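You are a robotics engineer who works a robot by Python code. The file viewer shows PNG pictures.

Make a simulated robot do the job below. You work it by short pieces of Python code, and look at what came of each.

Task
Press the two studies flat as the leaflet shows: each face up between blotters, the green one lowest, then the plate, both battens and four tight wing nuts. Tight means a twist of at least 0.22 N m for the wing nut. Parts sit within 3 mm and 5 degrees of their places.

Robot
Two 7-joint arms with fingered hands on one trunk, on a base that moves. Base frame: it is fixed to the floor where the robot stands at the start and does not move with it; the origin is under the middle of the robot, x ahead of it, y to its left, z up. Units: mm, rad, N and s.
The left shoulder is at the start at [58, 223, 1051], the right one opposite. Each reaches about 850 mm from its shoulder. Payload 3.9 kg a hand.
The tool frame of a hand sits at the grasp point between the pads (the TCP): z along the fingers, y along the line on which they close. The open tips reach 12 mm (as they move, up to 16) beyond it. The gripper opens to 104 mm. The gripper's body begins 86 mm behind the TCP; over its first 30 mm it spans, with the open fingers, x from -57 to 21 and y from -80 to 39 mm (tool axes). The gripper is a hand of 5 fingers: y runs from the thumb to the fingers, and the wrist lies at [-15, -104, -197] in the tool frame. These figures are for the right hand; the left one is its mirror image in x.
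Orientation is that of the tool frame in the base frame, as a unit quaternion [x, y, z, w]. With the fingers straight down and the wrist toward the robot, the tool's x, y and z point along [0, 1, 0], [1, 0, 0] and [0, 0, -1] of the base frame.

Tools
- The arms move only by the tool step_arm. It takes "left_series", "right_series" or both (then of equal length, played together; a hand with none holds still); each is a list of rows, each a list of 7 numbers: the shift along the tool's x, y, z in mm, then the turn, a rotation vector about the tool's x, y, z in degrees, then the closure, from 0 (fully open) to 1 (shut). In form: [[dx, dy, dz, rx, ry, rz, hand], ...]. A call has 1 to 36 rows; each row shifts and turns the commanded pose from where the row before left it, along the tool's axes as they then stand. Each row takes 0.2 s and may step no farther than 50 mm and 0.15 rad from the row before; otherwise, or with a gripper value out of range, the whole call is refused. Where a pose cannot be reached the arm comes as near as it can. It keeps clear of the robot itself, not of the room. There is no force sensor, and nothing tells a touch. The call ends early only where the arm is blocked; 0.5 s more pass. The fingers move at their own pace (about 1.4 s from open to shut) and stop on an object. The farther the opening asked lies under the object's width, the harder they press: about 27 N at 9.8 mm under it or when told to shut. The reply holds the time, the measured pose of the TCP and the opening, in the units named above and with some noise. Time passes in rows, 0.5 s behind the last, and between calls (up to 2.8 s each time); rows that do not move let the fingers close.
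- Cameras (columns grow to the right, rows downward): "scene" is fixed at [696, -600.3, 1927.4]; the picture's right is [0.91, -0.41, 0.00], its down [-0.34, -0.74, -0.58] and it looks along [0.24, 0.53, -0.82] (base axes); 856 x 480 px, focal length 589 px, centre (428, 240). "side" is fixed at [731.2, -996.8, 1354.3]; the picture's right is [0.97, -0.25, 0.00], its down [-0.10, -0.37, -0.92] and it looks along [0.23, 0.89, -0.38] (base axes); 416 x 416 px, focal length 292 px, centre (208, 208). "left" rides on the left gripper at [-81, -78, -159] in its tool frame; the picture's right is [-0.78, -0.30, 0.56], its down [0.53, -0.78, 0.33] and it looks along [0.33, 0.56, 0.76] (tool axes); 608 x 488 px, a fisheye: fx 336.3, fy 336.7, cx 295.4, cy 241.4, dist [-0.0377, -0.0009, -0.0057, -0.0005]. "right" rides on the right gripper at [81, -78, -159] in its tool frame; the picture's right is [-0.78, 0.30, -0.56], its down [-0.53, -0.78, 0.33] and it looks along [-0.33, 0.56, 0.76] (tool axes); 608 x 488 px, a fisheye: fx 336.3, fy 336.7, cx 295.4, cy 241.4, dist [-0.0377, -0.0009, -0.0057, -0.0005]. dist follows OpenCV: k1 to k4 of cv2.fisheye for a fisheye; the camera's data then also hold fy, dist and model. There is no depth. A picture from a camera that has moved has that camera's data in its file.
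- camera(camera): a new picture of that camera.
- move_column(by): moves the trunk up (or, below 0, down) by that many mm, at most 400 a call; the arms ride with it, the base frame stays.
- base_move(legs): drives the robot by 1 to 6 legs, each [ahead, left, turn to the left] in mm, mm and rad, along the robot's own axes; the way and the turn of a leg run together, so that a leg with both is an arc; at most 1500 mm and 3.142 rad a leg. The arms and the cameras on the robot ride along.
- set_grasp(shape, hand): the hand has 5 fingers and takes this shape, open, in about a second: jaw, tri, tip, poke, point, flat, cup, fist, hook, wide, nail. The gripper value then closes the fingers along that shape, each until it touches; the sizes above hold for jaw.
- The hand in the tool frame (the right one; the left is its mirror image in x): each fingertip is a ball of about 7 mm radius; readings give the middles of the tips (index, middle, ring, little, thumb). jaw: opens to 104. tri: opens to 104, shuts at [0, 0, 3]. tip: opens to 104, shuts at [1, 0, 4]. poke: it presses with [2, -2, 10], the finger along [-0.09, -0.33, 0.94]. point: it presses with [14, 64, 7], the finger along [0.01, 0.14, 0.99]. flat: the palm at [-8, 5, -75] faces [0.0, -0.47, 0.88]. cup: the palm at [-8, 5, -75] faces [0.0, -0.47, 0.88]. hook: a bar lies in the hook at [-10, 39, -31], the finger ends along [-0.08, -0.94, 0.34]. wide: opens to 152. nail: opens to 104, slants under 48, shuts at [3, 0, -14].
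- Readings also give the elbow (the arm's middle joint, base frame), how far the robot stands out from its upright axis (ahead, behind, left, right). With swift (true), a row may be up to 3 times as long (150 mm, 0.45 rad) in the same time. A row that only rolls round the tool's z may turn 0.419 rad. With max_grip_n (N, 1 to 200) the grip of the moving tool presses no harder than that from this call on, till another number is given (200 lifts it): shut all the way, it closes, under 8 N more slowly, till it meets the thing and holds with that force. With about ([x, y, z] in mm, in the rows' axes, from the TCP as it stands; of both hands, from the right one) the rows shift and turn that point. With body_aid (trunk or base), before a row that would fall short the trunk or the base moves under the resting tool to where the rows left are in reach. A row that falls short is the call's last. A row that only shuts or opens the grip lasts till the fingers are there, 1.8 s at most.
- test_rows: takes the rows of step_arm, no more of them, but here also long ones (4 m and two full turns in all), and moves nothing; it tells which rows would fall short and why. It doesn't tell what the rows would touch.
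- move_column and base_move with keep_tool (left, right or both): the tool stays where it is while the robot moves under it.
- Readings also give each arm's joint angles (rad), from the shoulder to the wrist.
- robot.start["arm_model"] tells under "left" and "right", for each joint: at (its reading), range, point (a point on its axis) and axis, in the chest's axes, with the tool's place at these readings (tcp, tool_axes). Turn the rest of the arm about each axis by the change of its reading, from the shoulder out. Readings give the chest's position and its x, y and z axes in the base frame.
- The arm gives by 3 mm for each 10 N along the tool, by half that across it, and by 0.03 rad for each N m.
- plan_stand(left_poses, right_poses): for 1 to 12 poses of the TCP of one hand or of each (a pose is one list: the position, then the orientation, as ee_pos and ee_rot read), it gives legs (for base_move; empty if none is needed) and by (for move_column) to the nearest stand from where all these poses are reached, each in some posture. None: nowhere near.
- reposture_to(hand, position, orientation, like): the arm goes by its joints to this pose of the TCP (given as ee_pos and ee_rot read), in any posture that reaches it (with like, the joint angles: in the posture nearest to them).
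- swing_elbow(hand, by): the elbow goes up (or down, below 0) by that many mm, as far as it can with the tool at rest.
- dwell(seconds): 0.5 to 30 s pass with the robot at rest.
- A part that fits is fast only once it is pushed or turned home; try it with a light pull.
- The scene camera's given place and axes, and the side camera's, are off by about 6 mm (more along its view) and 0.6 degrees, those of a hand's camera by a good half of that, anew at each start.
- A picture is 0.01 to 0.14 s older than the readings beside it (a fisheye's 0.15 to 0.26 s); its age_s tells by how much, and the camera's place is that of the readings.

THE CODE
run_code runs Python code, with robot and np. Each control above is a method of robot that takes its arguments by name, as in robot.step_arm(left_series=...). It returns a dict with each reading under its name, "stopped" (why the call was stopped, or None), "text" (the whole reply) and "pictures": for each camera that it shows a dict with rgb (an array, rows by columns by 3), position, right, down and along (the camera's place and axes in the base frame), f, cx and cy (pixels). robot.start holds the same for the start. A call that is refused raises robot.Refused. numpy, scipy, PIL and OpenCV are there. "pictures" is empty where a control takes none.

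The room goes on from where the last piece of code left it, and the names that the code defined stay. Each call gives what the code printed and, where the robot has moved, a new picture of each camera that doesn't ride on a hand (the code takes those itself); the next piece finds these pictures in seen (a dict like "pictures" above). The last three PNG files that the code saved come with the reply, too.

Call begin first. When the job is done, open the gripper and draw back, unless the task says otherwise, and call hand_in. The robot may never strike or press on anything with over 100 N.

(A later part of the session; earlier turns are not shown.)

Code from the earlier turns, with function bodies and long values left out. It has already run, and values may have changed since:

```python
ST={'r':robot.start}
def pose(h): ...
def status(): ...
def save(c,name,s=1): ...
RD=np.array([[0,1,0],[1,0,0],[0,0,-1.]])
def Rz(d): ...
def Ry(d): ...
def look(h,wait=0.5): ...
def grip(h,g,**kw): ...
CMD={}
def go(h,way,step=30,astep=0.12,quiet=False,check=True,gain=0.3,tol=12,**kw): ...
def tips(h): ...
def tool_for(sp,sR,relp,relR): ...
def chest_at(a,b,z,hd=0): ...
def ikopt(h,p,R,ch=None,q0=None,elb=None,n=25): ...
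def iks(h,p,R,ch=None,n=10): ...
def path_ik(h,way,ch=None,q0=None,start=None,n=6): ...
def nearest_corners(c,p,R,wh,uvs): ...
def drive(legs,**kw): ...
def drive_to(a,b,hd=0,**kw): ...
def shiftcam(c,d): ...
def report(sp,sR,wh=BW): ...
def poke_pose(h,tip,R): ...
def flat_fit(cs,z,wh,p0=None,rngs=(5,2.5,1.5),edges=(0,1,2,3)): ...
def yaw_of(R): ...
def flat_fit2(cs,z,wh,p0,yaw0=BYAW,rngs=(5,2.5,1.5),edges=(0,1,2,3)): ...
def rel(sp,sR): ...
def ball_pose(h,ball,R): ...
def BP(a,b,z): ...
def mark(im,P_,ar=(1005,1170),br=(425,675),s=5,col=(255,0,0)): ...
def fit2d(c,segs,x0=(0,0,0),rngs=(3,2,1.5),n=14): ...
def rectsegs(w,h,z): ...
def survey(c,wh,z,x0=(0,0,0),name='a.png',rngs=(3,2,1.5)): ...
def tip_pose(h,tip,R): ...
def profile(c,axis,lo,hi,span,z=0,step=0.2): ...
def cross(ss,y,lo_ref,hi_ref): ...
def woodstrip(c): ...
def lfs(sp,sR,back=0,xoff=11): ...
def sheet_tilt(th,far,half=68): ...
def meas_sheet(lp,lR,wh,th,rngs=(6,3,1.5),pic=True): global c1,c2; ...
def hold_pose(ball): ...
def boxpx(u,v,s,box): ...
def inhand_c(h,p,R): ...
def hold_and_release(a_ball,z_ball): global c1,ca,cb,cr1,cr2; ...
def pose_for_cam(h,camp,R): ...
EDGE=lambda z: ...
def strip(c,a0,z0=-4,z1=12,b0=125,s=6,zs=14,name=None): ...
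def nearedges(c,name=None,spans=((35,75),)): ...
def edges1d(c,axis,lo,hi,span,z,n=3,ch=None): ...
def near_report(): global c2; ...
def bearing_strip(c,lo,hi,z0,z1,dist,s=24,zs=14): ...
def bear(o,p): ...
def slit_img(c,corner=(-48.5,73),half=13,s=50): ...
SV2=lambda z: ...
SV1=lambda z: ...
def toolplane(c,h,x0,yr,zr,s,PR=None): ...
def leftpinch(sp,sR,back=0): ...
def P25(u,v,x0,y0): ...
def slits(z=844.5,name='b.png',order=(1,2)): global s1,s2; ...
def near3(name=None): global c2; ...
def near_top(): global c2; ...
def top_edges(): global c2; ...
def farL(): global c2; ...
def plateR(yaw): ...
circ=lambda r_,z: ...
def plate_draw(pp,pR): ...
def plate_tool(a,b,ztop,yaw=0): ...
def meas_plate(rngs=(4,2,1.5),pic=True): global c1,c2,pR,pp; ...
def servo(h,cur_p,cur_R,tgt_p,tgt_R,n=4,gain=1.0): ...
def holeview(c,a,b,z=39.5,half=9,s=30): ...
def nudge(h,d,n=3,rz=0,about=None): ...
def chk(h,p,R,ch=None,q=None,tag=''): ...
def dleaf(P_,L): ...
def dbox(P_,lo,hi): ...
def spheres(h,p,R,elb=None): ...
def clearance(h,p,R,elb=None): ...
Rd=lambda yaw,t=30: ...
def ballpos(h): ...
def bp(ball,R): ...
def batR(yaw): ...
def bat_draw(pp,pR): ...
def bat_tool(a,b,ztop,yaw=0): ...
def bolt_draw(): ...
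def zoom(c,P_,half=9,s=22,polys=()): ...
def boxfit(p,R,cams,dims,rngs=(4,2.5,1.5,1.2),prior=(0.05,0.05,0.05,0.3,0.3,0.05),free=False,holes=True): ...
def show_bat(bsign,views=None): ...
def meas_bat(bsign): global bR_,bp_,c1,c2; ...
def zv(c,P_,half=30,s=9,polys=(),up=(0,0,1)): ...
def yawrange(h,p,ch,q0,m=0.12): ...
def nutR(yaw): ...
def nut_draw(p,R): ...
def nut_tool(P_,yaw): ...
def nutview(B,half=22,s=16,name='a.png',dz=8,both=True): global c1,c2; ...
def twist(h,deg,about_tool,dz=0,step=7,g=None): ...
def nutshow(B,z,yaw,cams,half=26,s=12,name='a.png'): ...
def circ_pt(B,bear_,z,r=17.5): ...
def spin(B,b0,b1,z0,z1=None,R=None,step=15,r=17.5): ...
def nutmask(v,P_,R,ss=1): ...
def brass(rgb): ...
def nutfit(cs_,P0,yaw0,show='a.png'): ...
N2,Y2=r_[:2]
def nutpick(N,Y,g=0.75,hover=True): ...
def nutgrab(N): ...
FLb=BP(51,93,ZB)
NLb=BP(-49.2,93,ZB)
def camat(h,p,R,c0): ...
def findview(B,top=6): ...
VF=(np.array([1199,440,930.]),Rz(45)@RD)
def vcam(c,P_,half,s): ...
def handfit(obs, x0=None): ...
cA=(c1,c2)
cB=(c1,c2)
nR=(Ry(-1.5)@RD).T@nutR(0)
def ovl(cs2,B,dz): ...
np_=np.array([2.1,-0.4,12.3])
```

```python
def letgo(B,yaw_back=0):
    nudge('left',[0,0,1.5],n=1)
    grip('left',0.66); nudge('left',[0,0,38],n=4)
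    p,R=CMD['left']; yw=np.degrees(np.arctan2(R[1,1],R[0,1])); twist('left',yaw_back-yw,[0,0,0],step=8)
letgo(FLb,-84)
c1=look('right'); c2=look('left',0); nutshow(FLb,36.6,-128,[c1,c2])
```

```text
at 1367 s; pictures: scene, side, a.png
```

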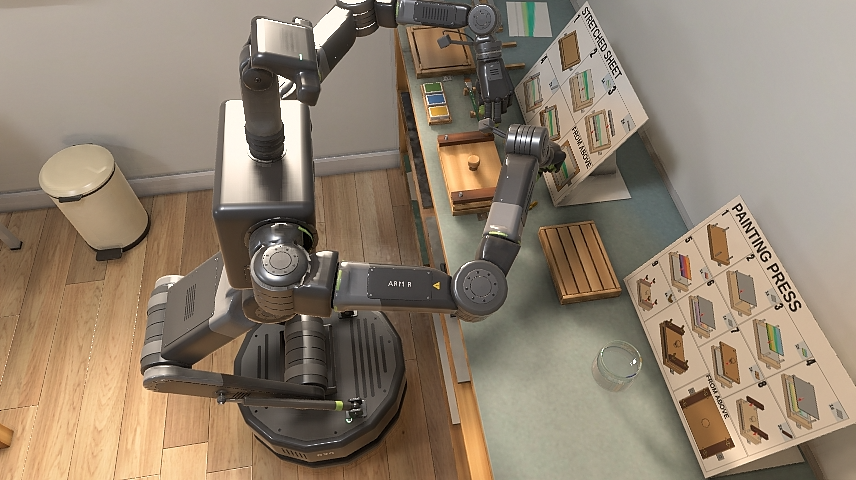

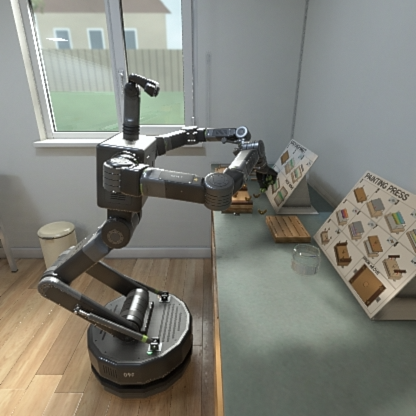

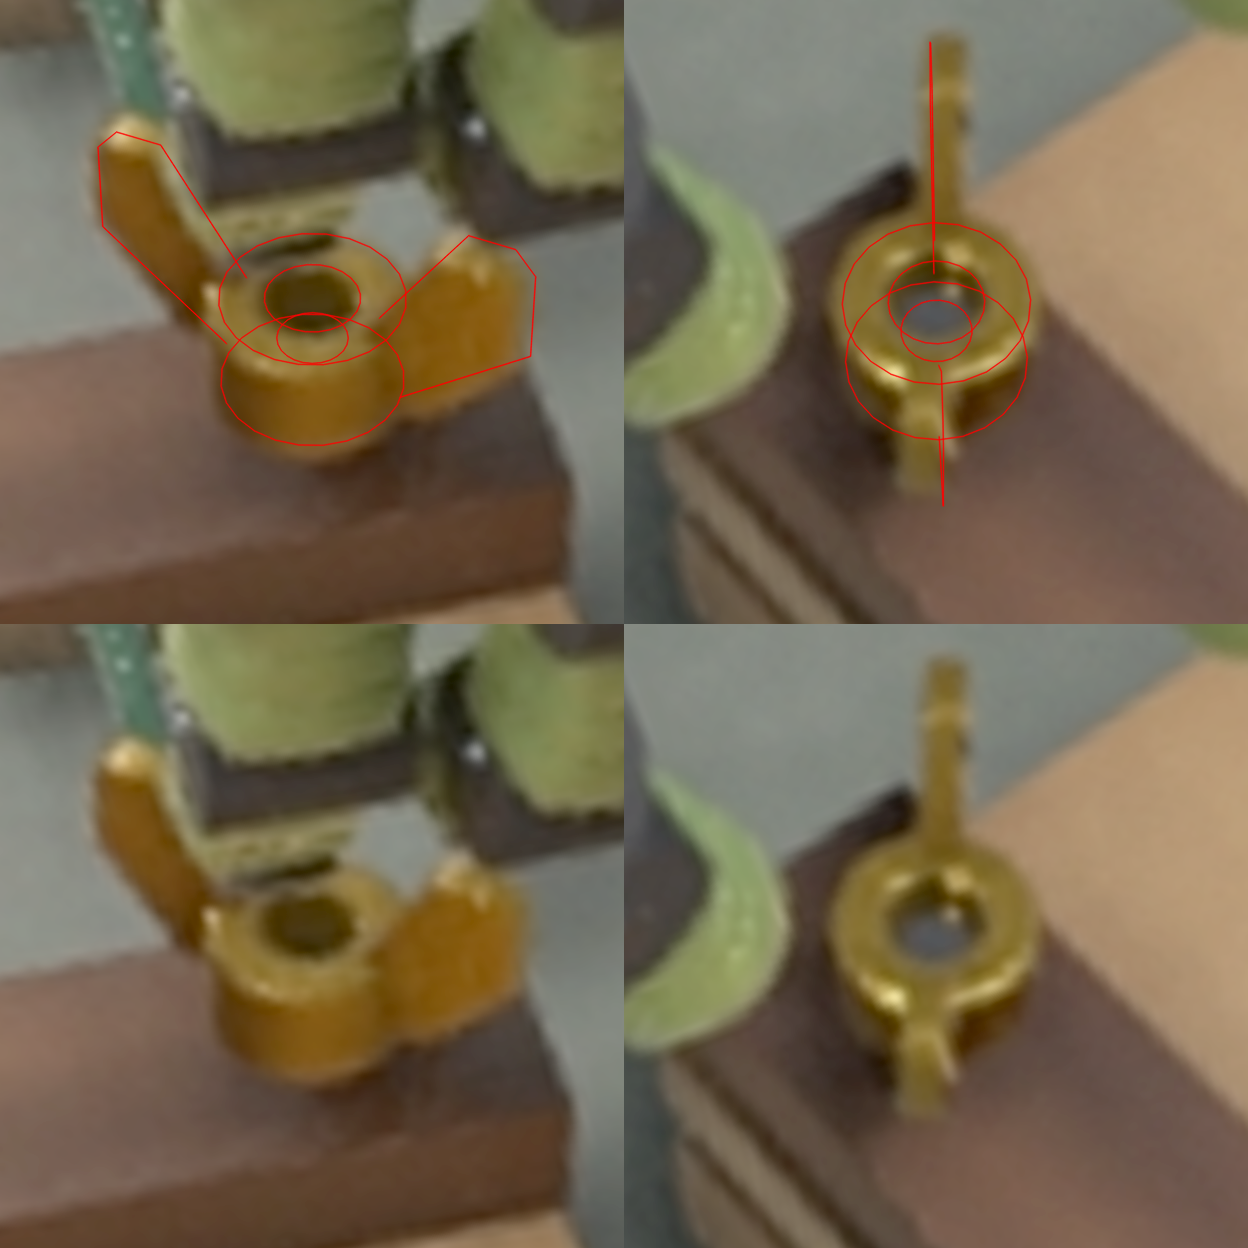

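```python
go('left',[(N2+[0,0,105],Rz(Y2)@Ry(-1.5)@RD)])
r_,c=nutpick(N2,Y2,g=0.70); save(c['rgb'],'b.png')
```

```text
left at [1209.6  648.2  926.6] err [-1.1  1.5  1.1] aerr [-0.   0.1  0.3] open 37.4
left at [1210.5  648.6  854.7] err [-0.3  1.8  1.2] aerr [-0.   0.1  0.3] open 28.4
seen (array([1210.6,  646.4,  820.5]), np.float64(-84.95190305879599), np.float64(0.06)) tcp [1210.5  648.4  854.7]
at 1369 s; pictures: scene, side, a.png, b.png
```

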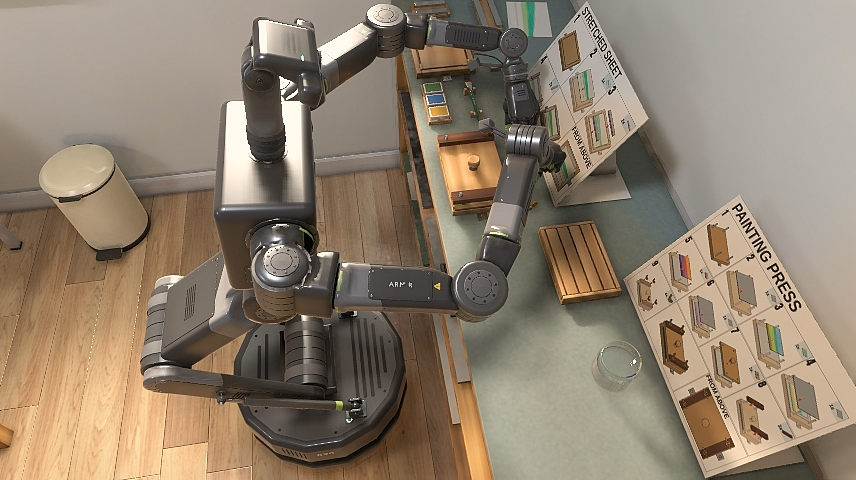

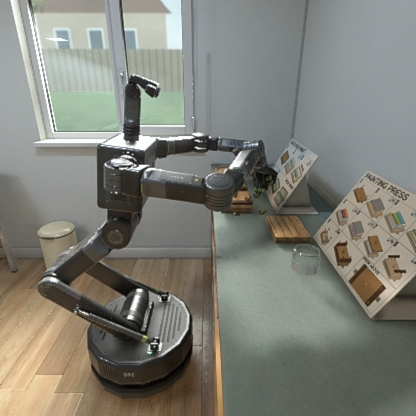

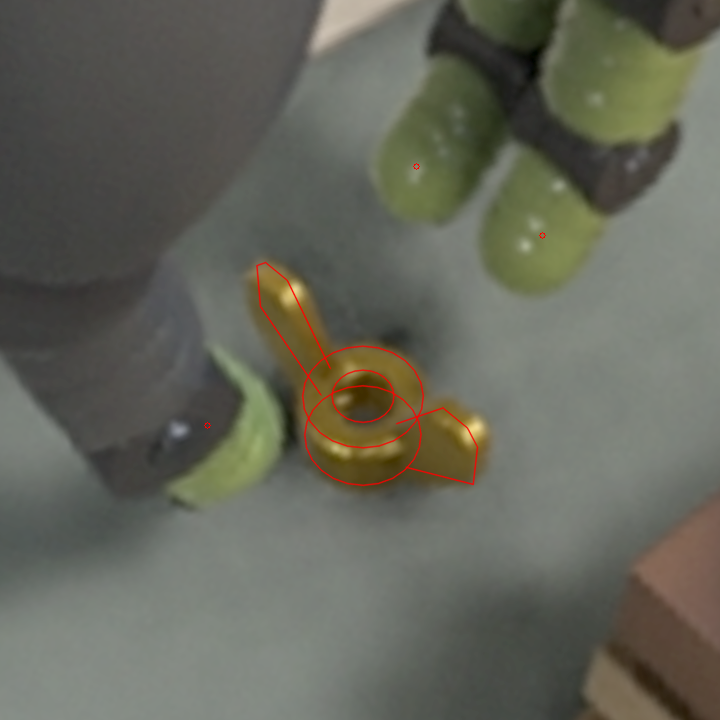

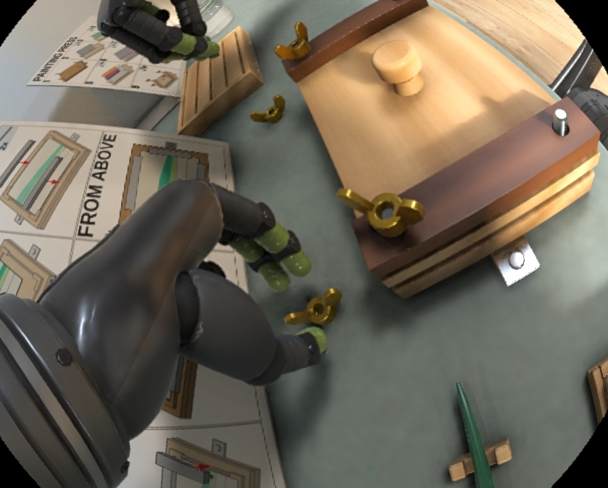

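```python
def nutgrab(N):
    global np_
    pm,Rm=pose('left'); d=N+[0,0,11]-pm
    nudge('left',[d[0]*0.8,d[1]*0.8,d[2]+4.5],n=4); pm,Rm=pose('left'); print('low',pm)
    d=N+[0,0,11]-pm; nudge('left',[d[0]*0.8,d[1]*0.8,d[2]],n=2); print('down',pose('left')[0])
    r=grip('left',1.0,max_grip_n=10); pm,Rm=pose('left'); print('open',r['left_opening'],tips('left')[[0,1,4]].tolist(),pm,'nut in tool',Rm.T@(N-pm))
    nudge('left',[0,0,24],n=4); np_=np.array([0,0,12.5])
    c=look('left'); pm,Rm=pose('left'); P_=pm+Rm@np_; print('open',ST['r']['left_opening'],pm)
    save(np.hstack([zv(c,P_+[0,0,10],half=28,s=11,polys=nut_draw(P_,Rm@nR)),zv(c,P_+[0,0,10],half=28,s=11)]),'a.png'); return c
c=nutgrab(r_[0])
res=findview(NLb)
```

```text
low [1209.9  645.7  835.8]
down [1211.2  647.   833.2]
open 7.2 [[-8.5, 9.2, 3.3], [8.7, 9.2, 3.3], [-0.2, -13.9, 3.4]] [1211.3  647.4  833. ] nut in tool [-0.8  0.6 12.5]
open 6.0 [1210.4  646.   855.8]
256 (45, 0, -10, [-20, -170, 190]) [1146.9  483.   931.2] [ 53.8 143. ] [1.89, 0.28, -1.71, 1.68, -1.99, 0.84, -2.29] 0.68 [(81, 'thumbb', 'press'), (94, 'palm', 'press')]
265 (30, 0, 0, [-50, -166, 200]) [1093.1  440.4  926.2] [ 66.1 102.9] [1.94, 0.31, -1.68, 1.86, -1.95, 1.16, -1.97] 0.65 [(85, 'thumbb', 'press'), (89, 'knuck', 'press')]
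265 (45, 0, 0, [-50, -166, 200]) [1098.7  468.8  926.2] [122.9 105.7] [1.91, 0.27, -1.66, 1.75, -1.84, 1.02, -2.31] 0.67 [(84, 'thumbb', 'press'), (89, 'knuck', 'press')]
265 (45, 0, -10, [-50, -166, 200]) [1116.9  487.   941.2] [ 89.8 154.7] [1.91, 0.29, -1.68, 1.78, -2.03, 0.9, -2.19] 0.69 [(91, 'thumbb', 'press'), (104, 'palm', 'press')]
295 (10, 15, 10, [-50, -220, 190]) [1039.3  392.7  890. ] [38.2 99.8] [1.81, 0.52, -1.64, 2.09, -1.95, 1.21, -1.59] 0.43 [(64, 'knuck', 'press'), (78, 'thumbb', 'press')]
295 (45, 0, -10, [-50, -220, 190]) [1116.9  433.   931.2] [88.4 97.3] [1.87, 0.45, -1.67, 1.89, -2.04, 0.88, -2.25] 0.62 [(89, 'thumbb', 'press'), (97, 'knuck', 'press')]
at 1374 s; pictures: scene, side, a.png
```

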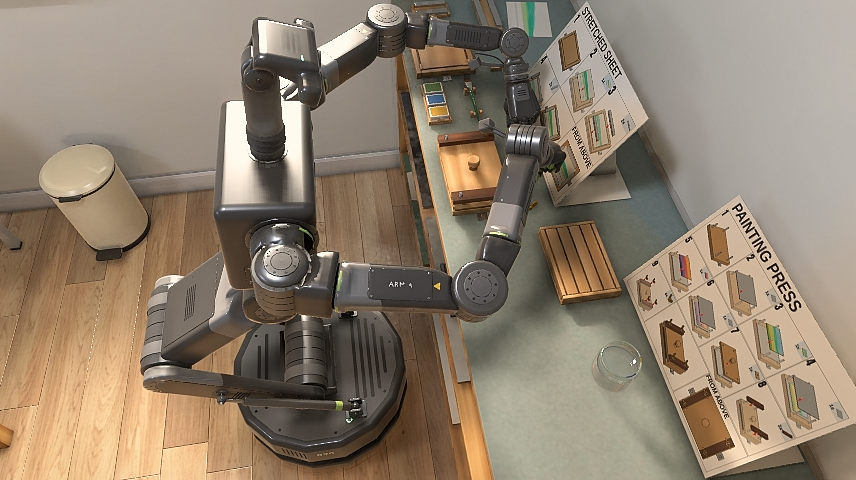

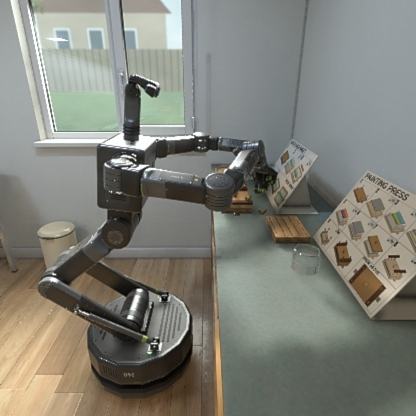

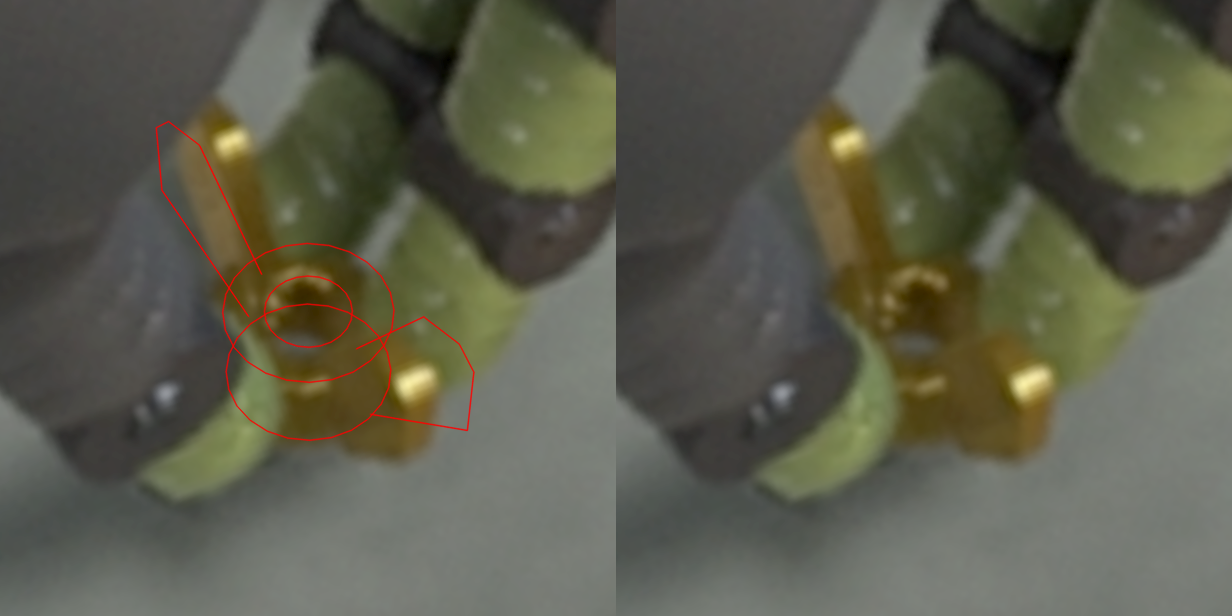

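```python
PV=np.array([1139,625,940.])
go('left',[(N2+[0,0,120],CMD['left'][1]),(PV,Rz(0)@RD)])
nutview(FLb,half=28,s=11,dz=55); cA=(c1,c2); print(ST['r']['left_opening'])
go('right',[(VF[0]+[0,-30,0],VF[1])])
go('left',[(PV,Rz(80)@RD)])
nutview(FLb,half=28,s=11,dz=55); cB=(c1,c2); print(ST['r']['left_opening'])
def ovl(cs2,s=10):
    out=[]
    for c1_,c2_ in cs2:
        pm,Rm=c2_['tcp']; out.append(np.hstack([zv(c,pm+Rm@[0,0,2],half=28,s=s,polys=nut_draw(pm+Rm@np_,Rm@nR)) for c in (c1_,c2_)]))
    return np.vstack(out)
nR=(Ry(-1.5)@RD).T@nutR(-15); np_=np.array([0,-0.8,12.8])
save(ovl([cA,cB]),'a.png')
```

```text
left at [1140.   625.   941.4] err [ 1.  -0.   1.4] aerr [ 0.3 -0.2 -0. ] open 6.3
nut rel bolt [  1.4 -17.2  47.4] tilt [ 1.5 -0.4]
6.2
right at [1199.5  408.8  928.4] err [ 0.5 -1.2 -1.6] aerr [-0.  -0.1  0.1] open 0.0
left at [1138.3  623.5  940.9] err [-0.7 -1.5  0.9] aerr [-0.1  0.1 -0.1] open 6.6
nut rel bolt [ -0.4 -19.2  47.5] tilt [0.4 1.6]
6.6
at 1383 s; pictures: scene, side, a.png
```

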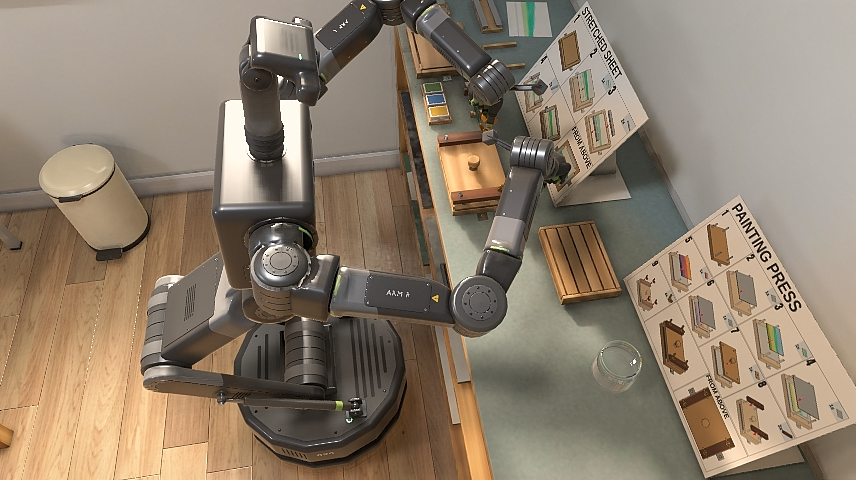

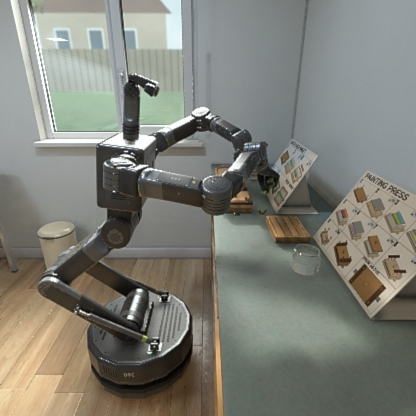

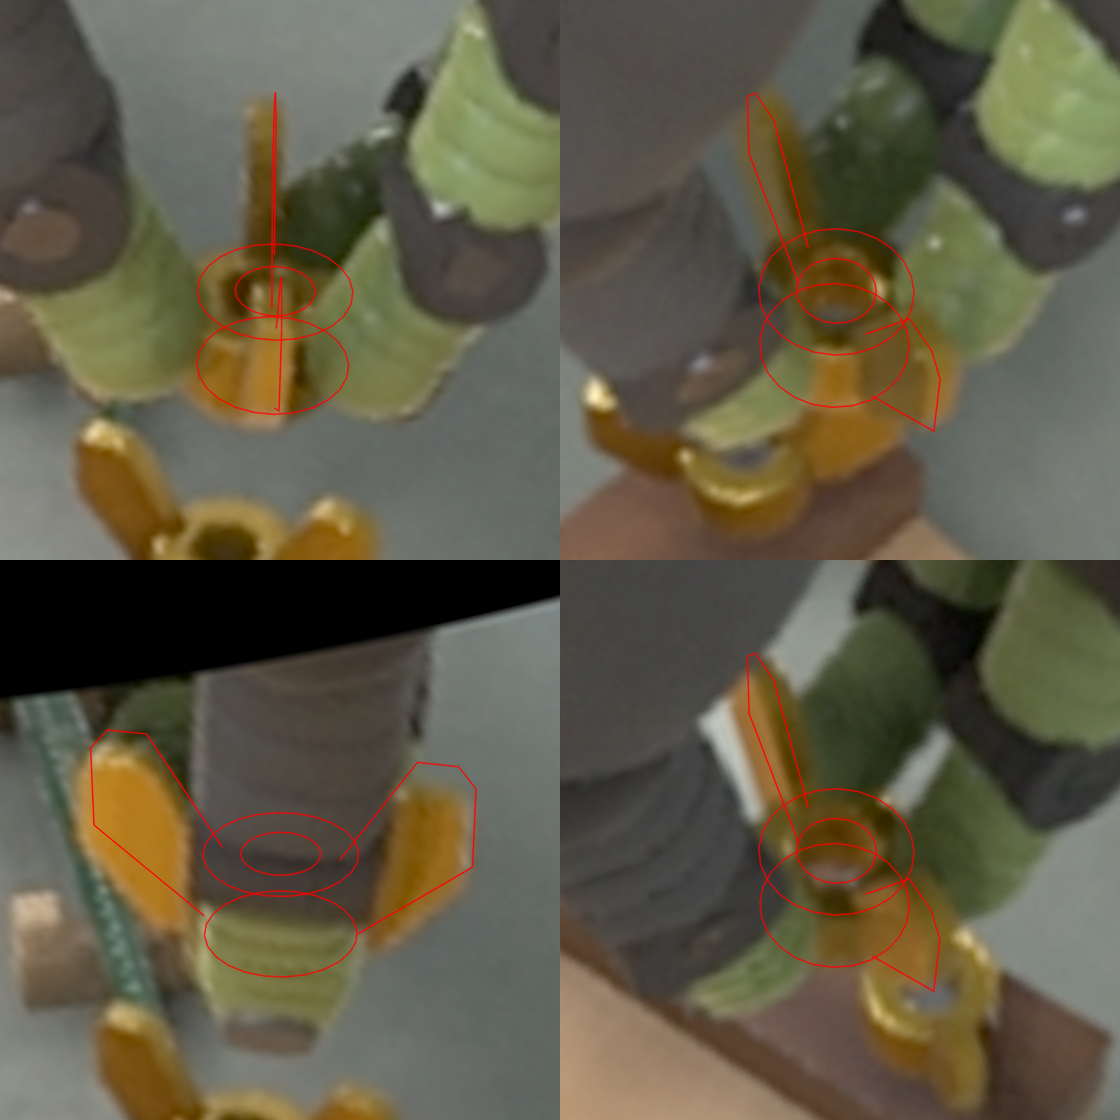

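```python
np_=np.array([0,-1.0,13.5])
go('left',[(PV,Rz(-8)@RD)])
go('left',[nut_tool(NLb+[0,0,45],-23),nut_tool(NLb+[0,0,20],-23)])
VNL=(np.array([1099,440,932.]),Rz(45)@RD)
go('right',[VNL])
go('left',[nut_tool(NLb+[0,0,5],-23)+(None,3)],gain=0)
nutview(NLb,half=22,s=14,dz=8); status()
def boltview(B,cams,name='b.png'): save(np.hstack([zv(c,B,half=14,s=20,polys=[[B+[r_*np.cos(t),r_*np.sin(t),z] for t in np.linspace(0,2*np.pi,25)] for r_,z in ((3,0),(4.7,-9))]) for c in cams]),name)
```

```text
left at [1138.2  625.2  939.2] err [-0.8  0.2 -0.8] aerr [-0.2 -0.1 -0.2] open 6.1
left at [1039.7  642.6  914.6] err [0.8 1.  0.1] aerr [ 0.1  0.  -0.1] open 6.0
right at [1098.9  437.4  931.5] err [-0.1 -2.6 -0.5] aerr [ 0.2 -0.3 -0.1] open 0.0
left at [1036.9  642.1  899.1] err [-2.   0.6 -0.4] aerr [ 0.1 -0.1  0. ] open 6.1
nut rel bolt [-2.2  0.8  4.3] tilt [ 0.2 -0.1]
t 1390.6 robotT [618.5 379.7] hd 0.003 chest [ 631.8  379.4 1076.5] pitch 8.1 travel [-194.0, 197.0]
left [1036.8  642.3  898.8] y [0.99, -0.137, 0.023] z [0.023, -0.001, -1.0] open 6.5 tri q [2.27, 1.34, -2.08, 2.39, 1.12, -1.11, 1.02] elb [ 751.8  916.4 1114.5]
right [1099.5  437.3  931.5] y [0.708, 0.706, 0.004] z [0.004, 0.001, -1.0] open 0.0 tri q [1.58, 0.33, -1.23, 1.83, -2.02, 1.37, -2.48] elb [ 985.5   67.7 1034.9]
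at 1391 s; pictures: scene, side, a.png
```

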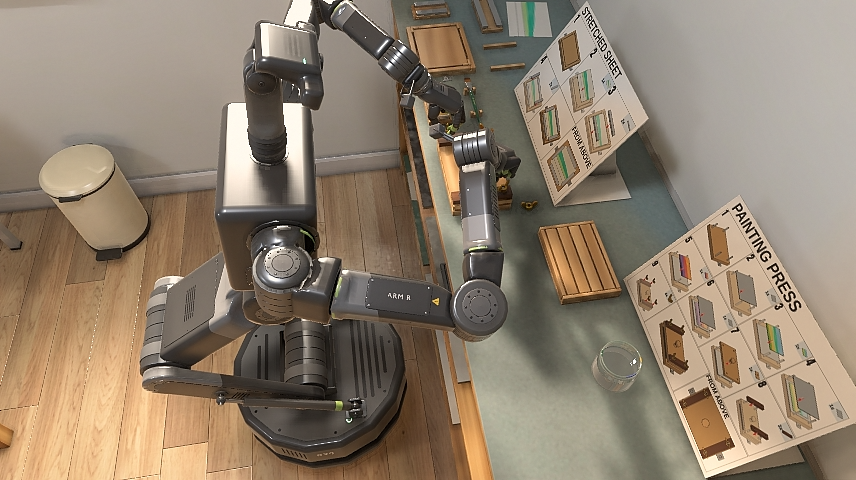

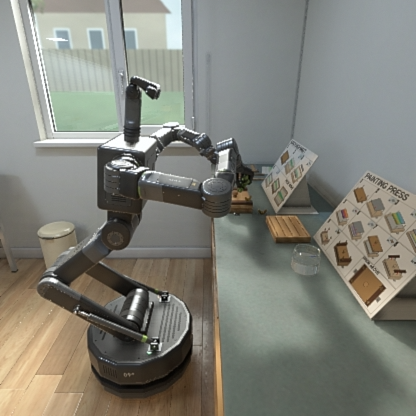

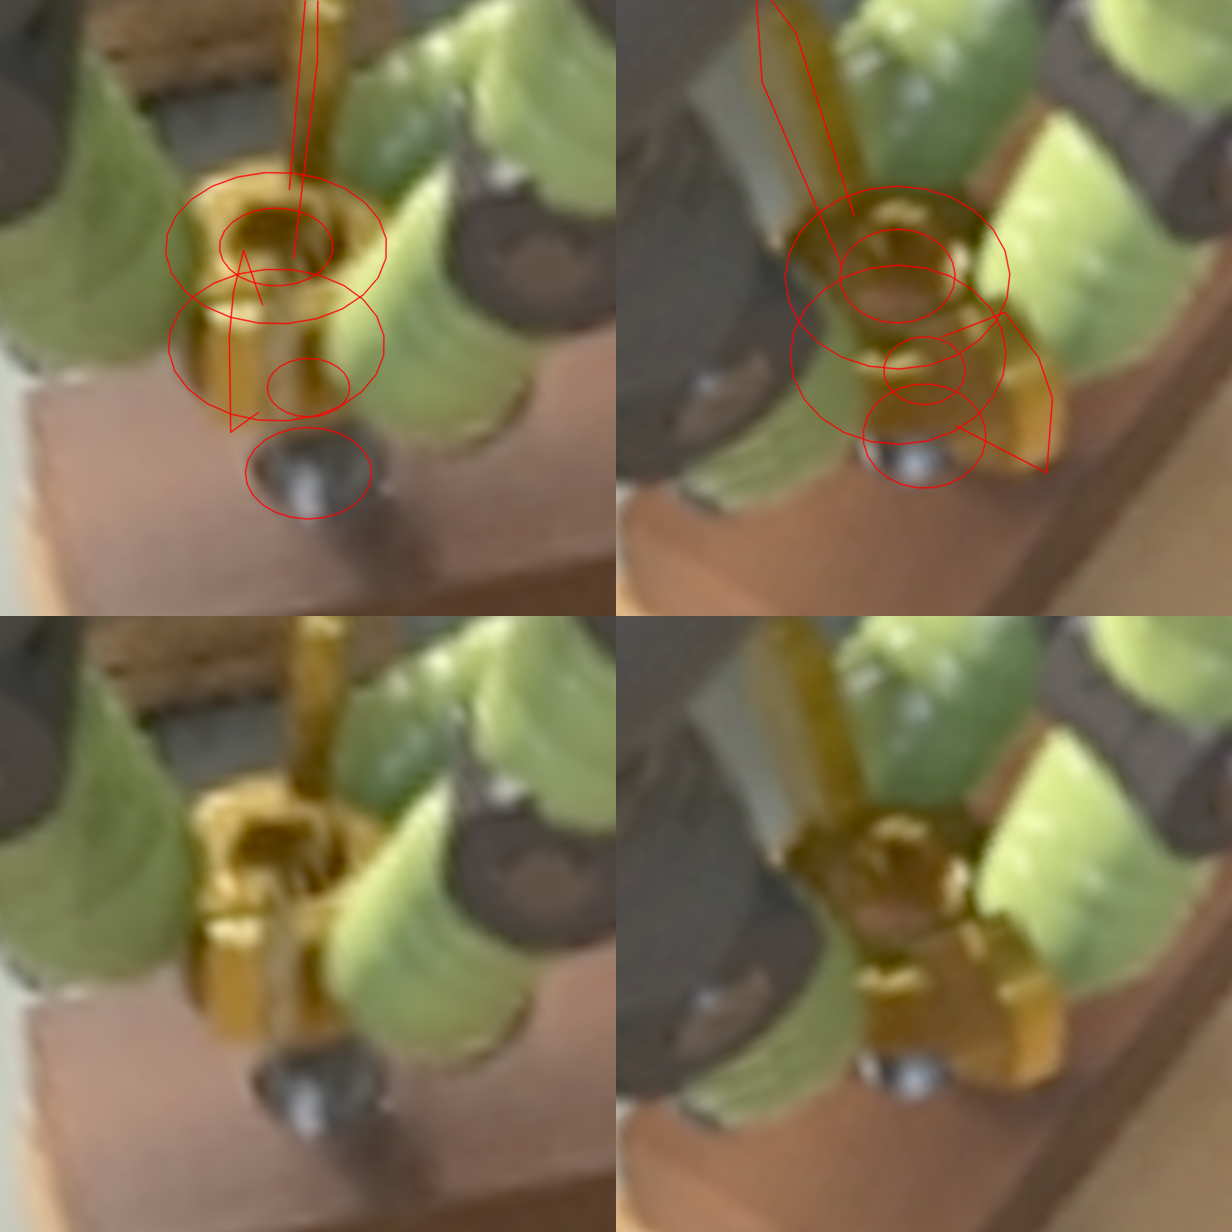

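```python
nudge('left',[2.4,-0.2,-2.0],n=3)
nutview(NLb,half=22,s=14,dz=8)
```

```text
nut rel bolt [0.8 0.3 3.7] tilt [ 0.2 -0.1]
at 1392 s; pictures: scene, side, a.png
```

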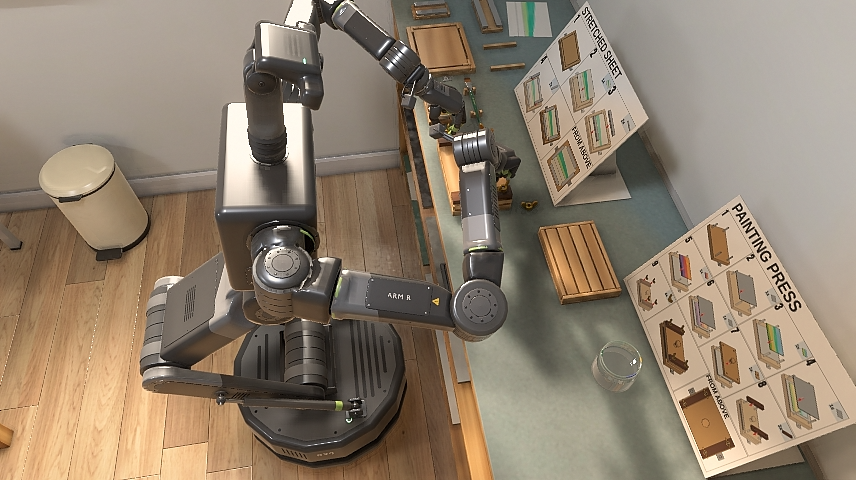

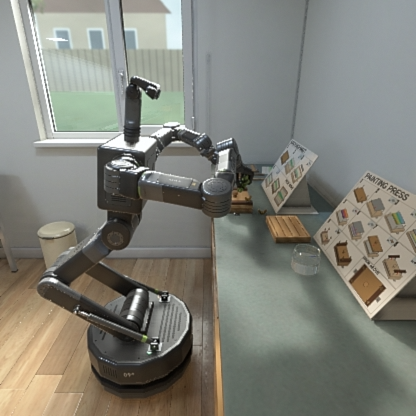

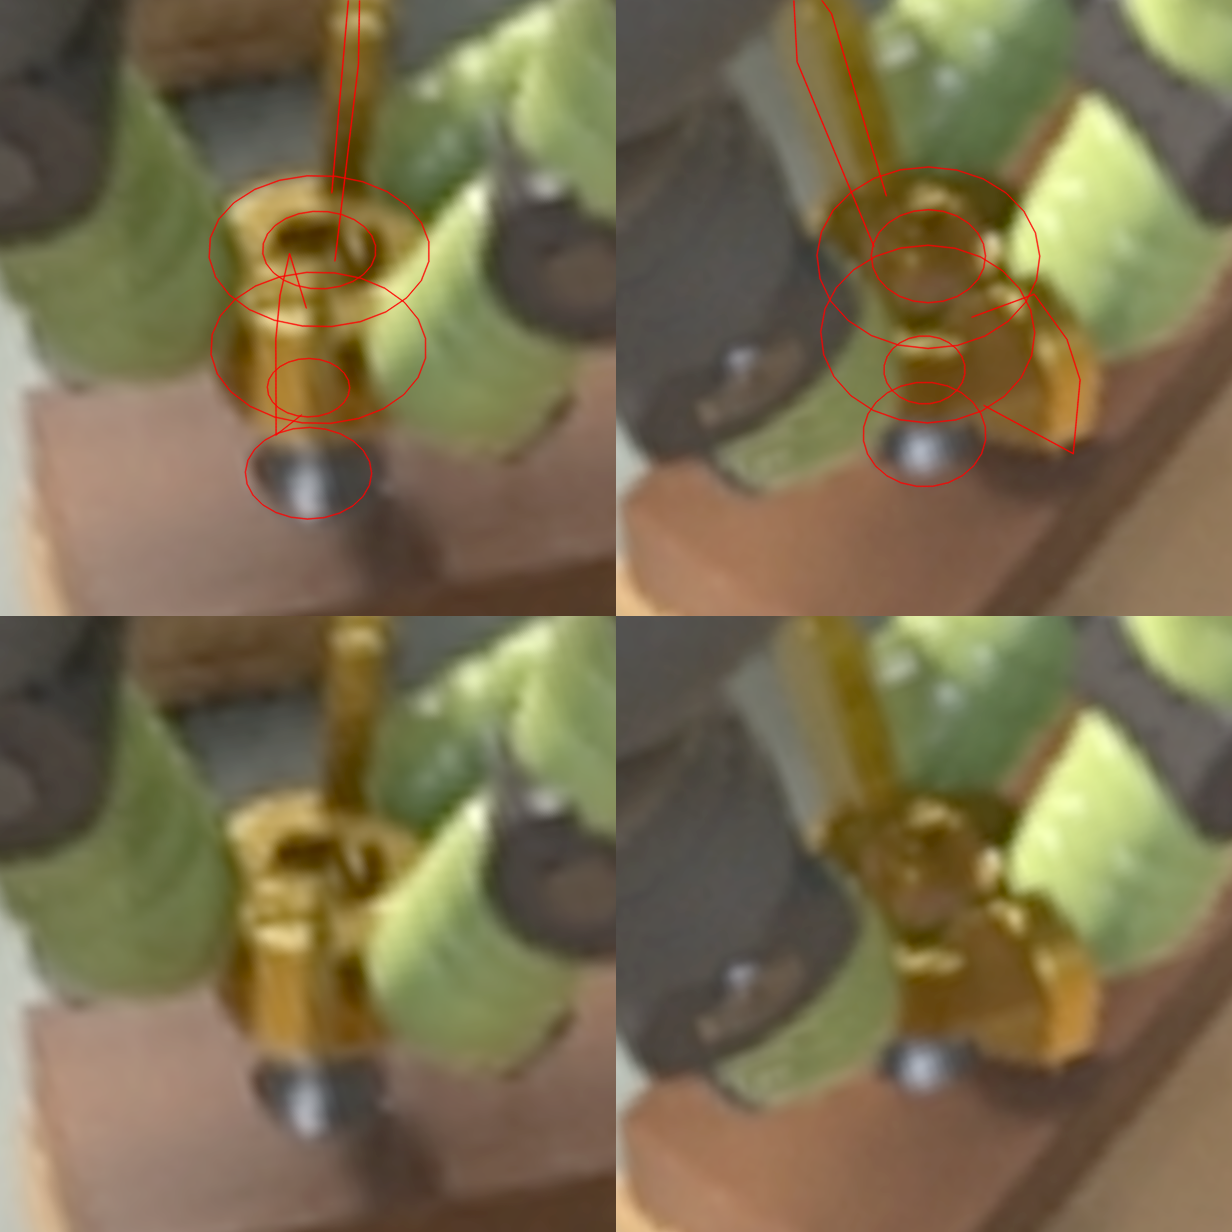

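```python
nudge('left',[-0.3,0,-7.0],n=7)
nutview(NLb,half=22,s=14,dz=8); print(CMD['left'][0],pose('left')[0],ST['r']['left_opening'])
```

```text
nut rel bolt [ 1.9 -1.2 -3.7] tilt [ 0.2 -0.1]
[1041.   641.4  890.5] [1040.9  640.3  890.8] 5.5
at 1394 s; pictures: scene, side, a.png
```

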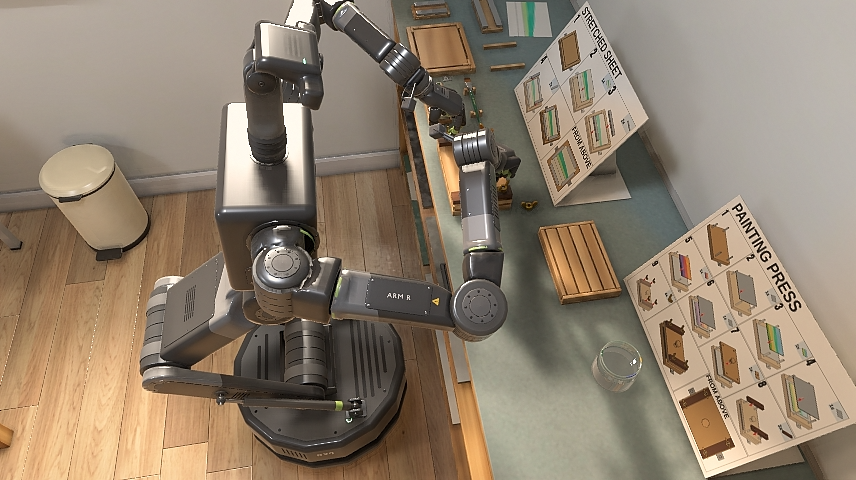

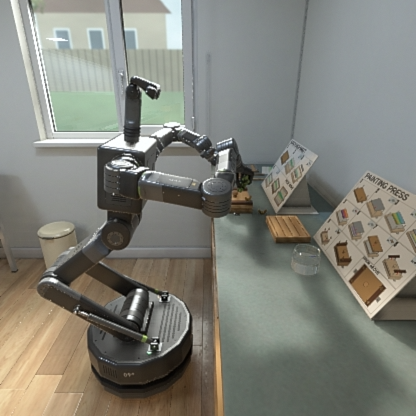

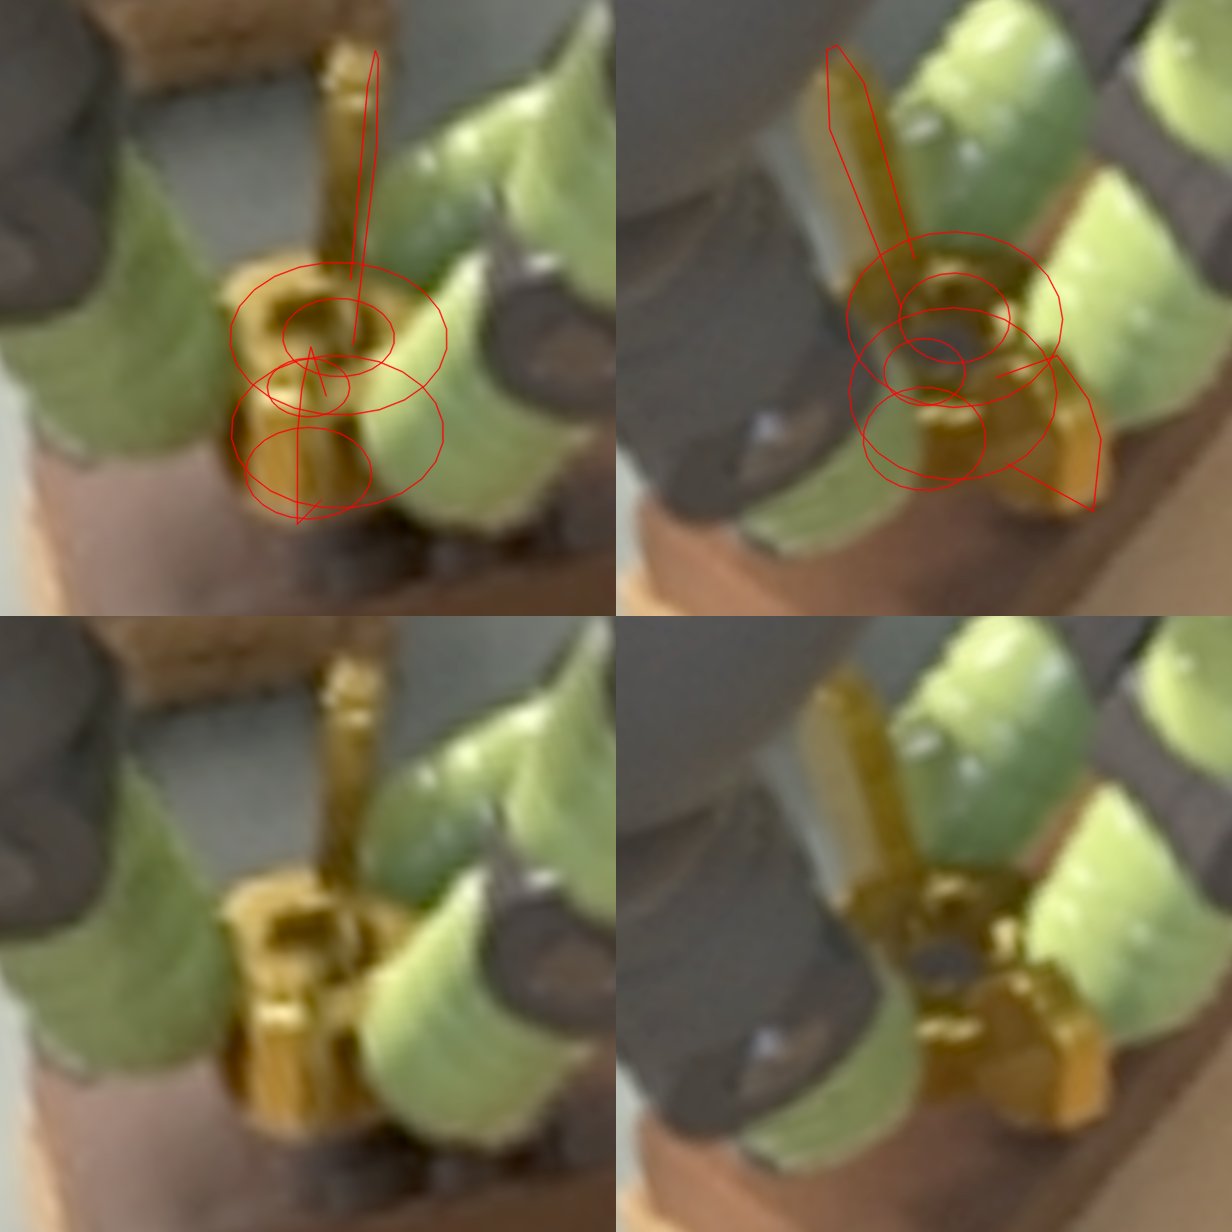

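```python
nudge('left',[-0.4,0.3,-2.2],n=3); print(CMD['left'][0],pose('left')[0],ST['r']['left_opening'])
twist('left',-148,[0,-1.0,11],dz=-0.6)
nutview(NLb,half=22,s=14,dz=8,name='b.png'); print(CMD['left'][0],pose('left')[0],ST['r']['left_opening'],np.round(ST['r']['left_joint angles'],2).tolist())
letgo(NLb,-94)
c1=look('right'); c2=look('left',0); nutshow(NLb,36.6,-168,[c1,c2])
```

```text
[1040.6  641.7  888.3] [1040.7  642.3  890.2] 5.4
nut rel bolt [-1.1  0.6 -4.4] tilt [0.2 0. ]
[1039.3  641.5  887.7] [1036.7  642.   890.1] 7.3 [1.98, 0.86, -1.93, 1.55, 2.34, -1.75, -2.06]
at 1407 s; pictures: scene, side, b.png, a.png
```

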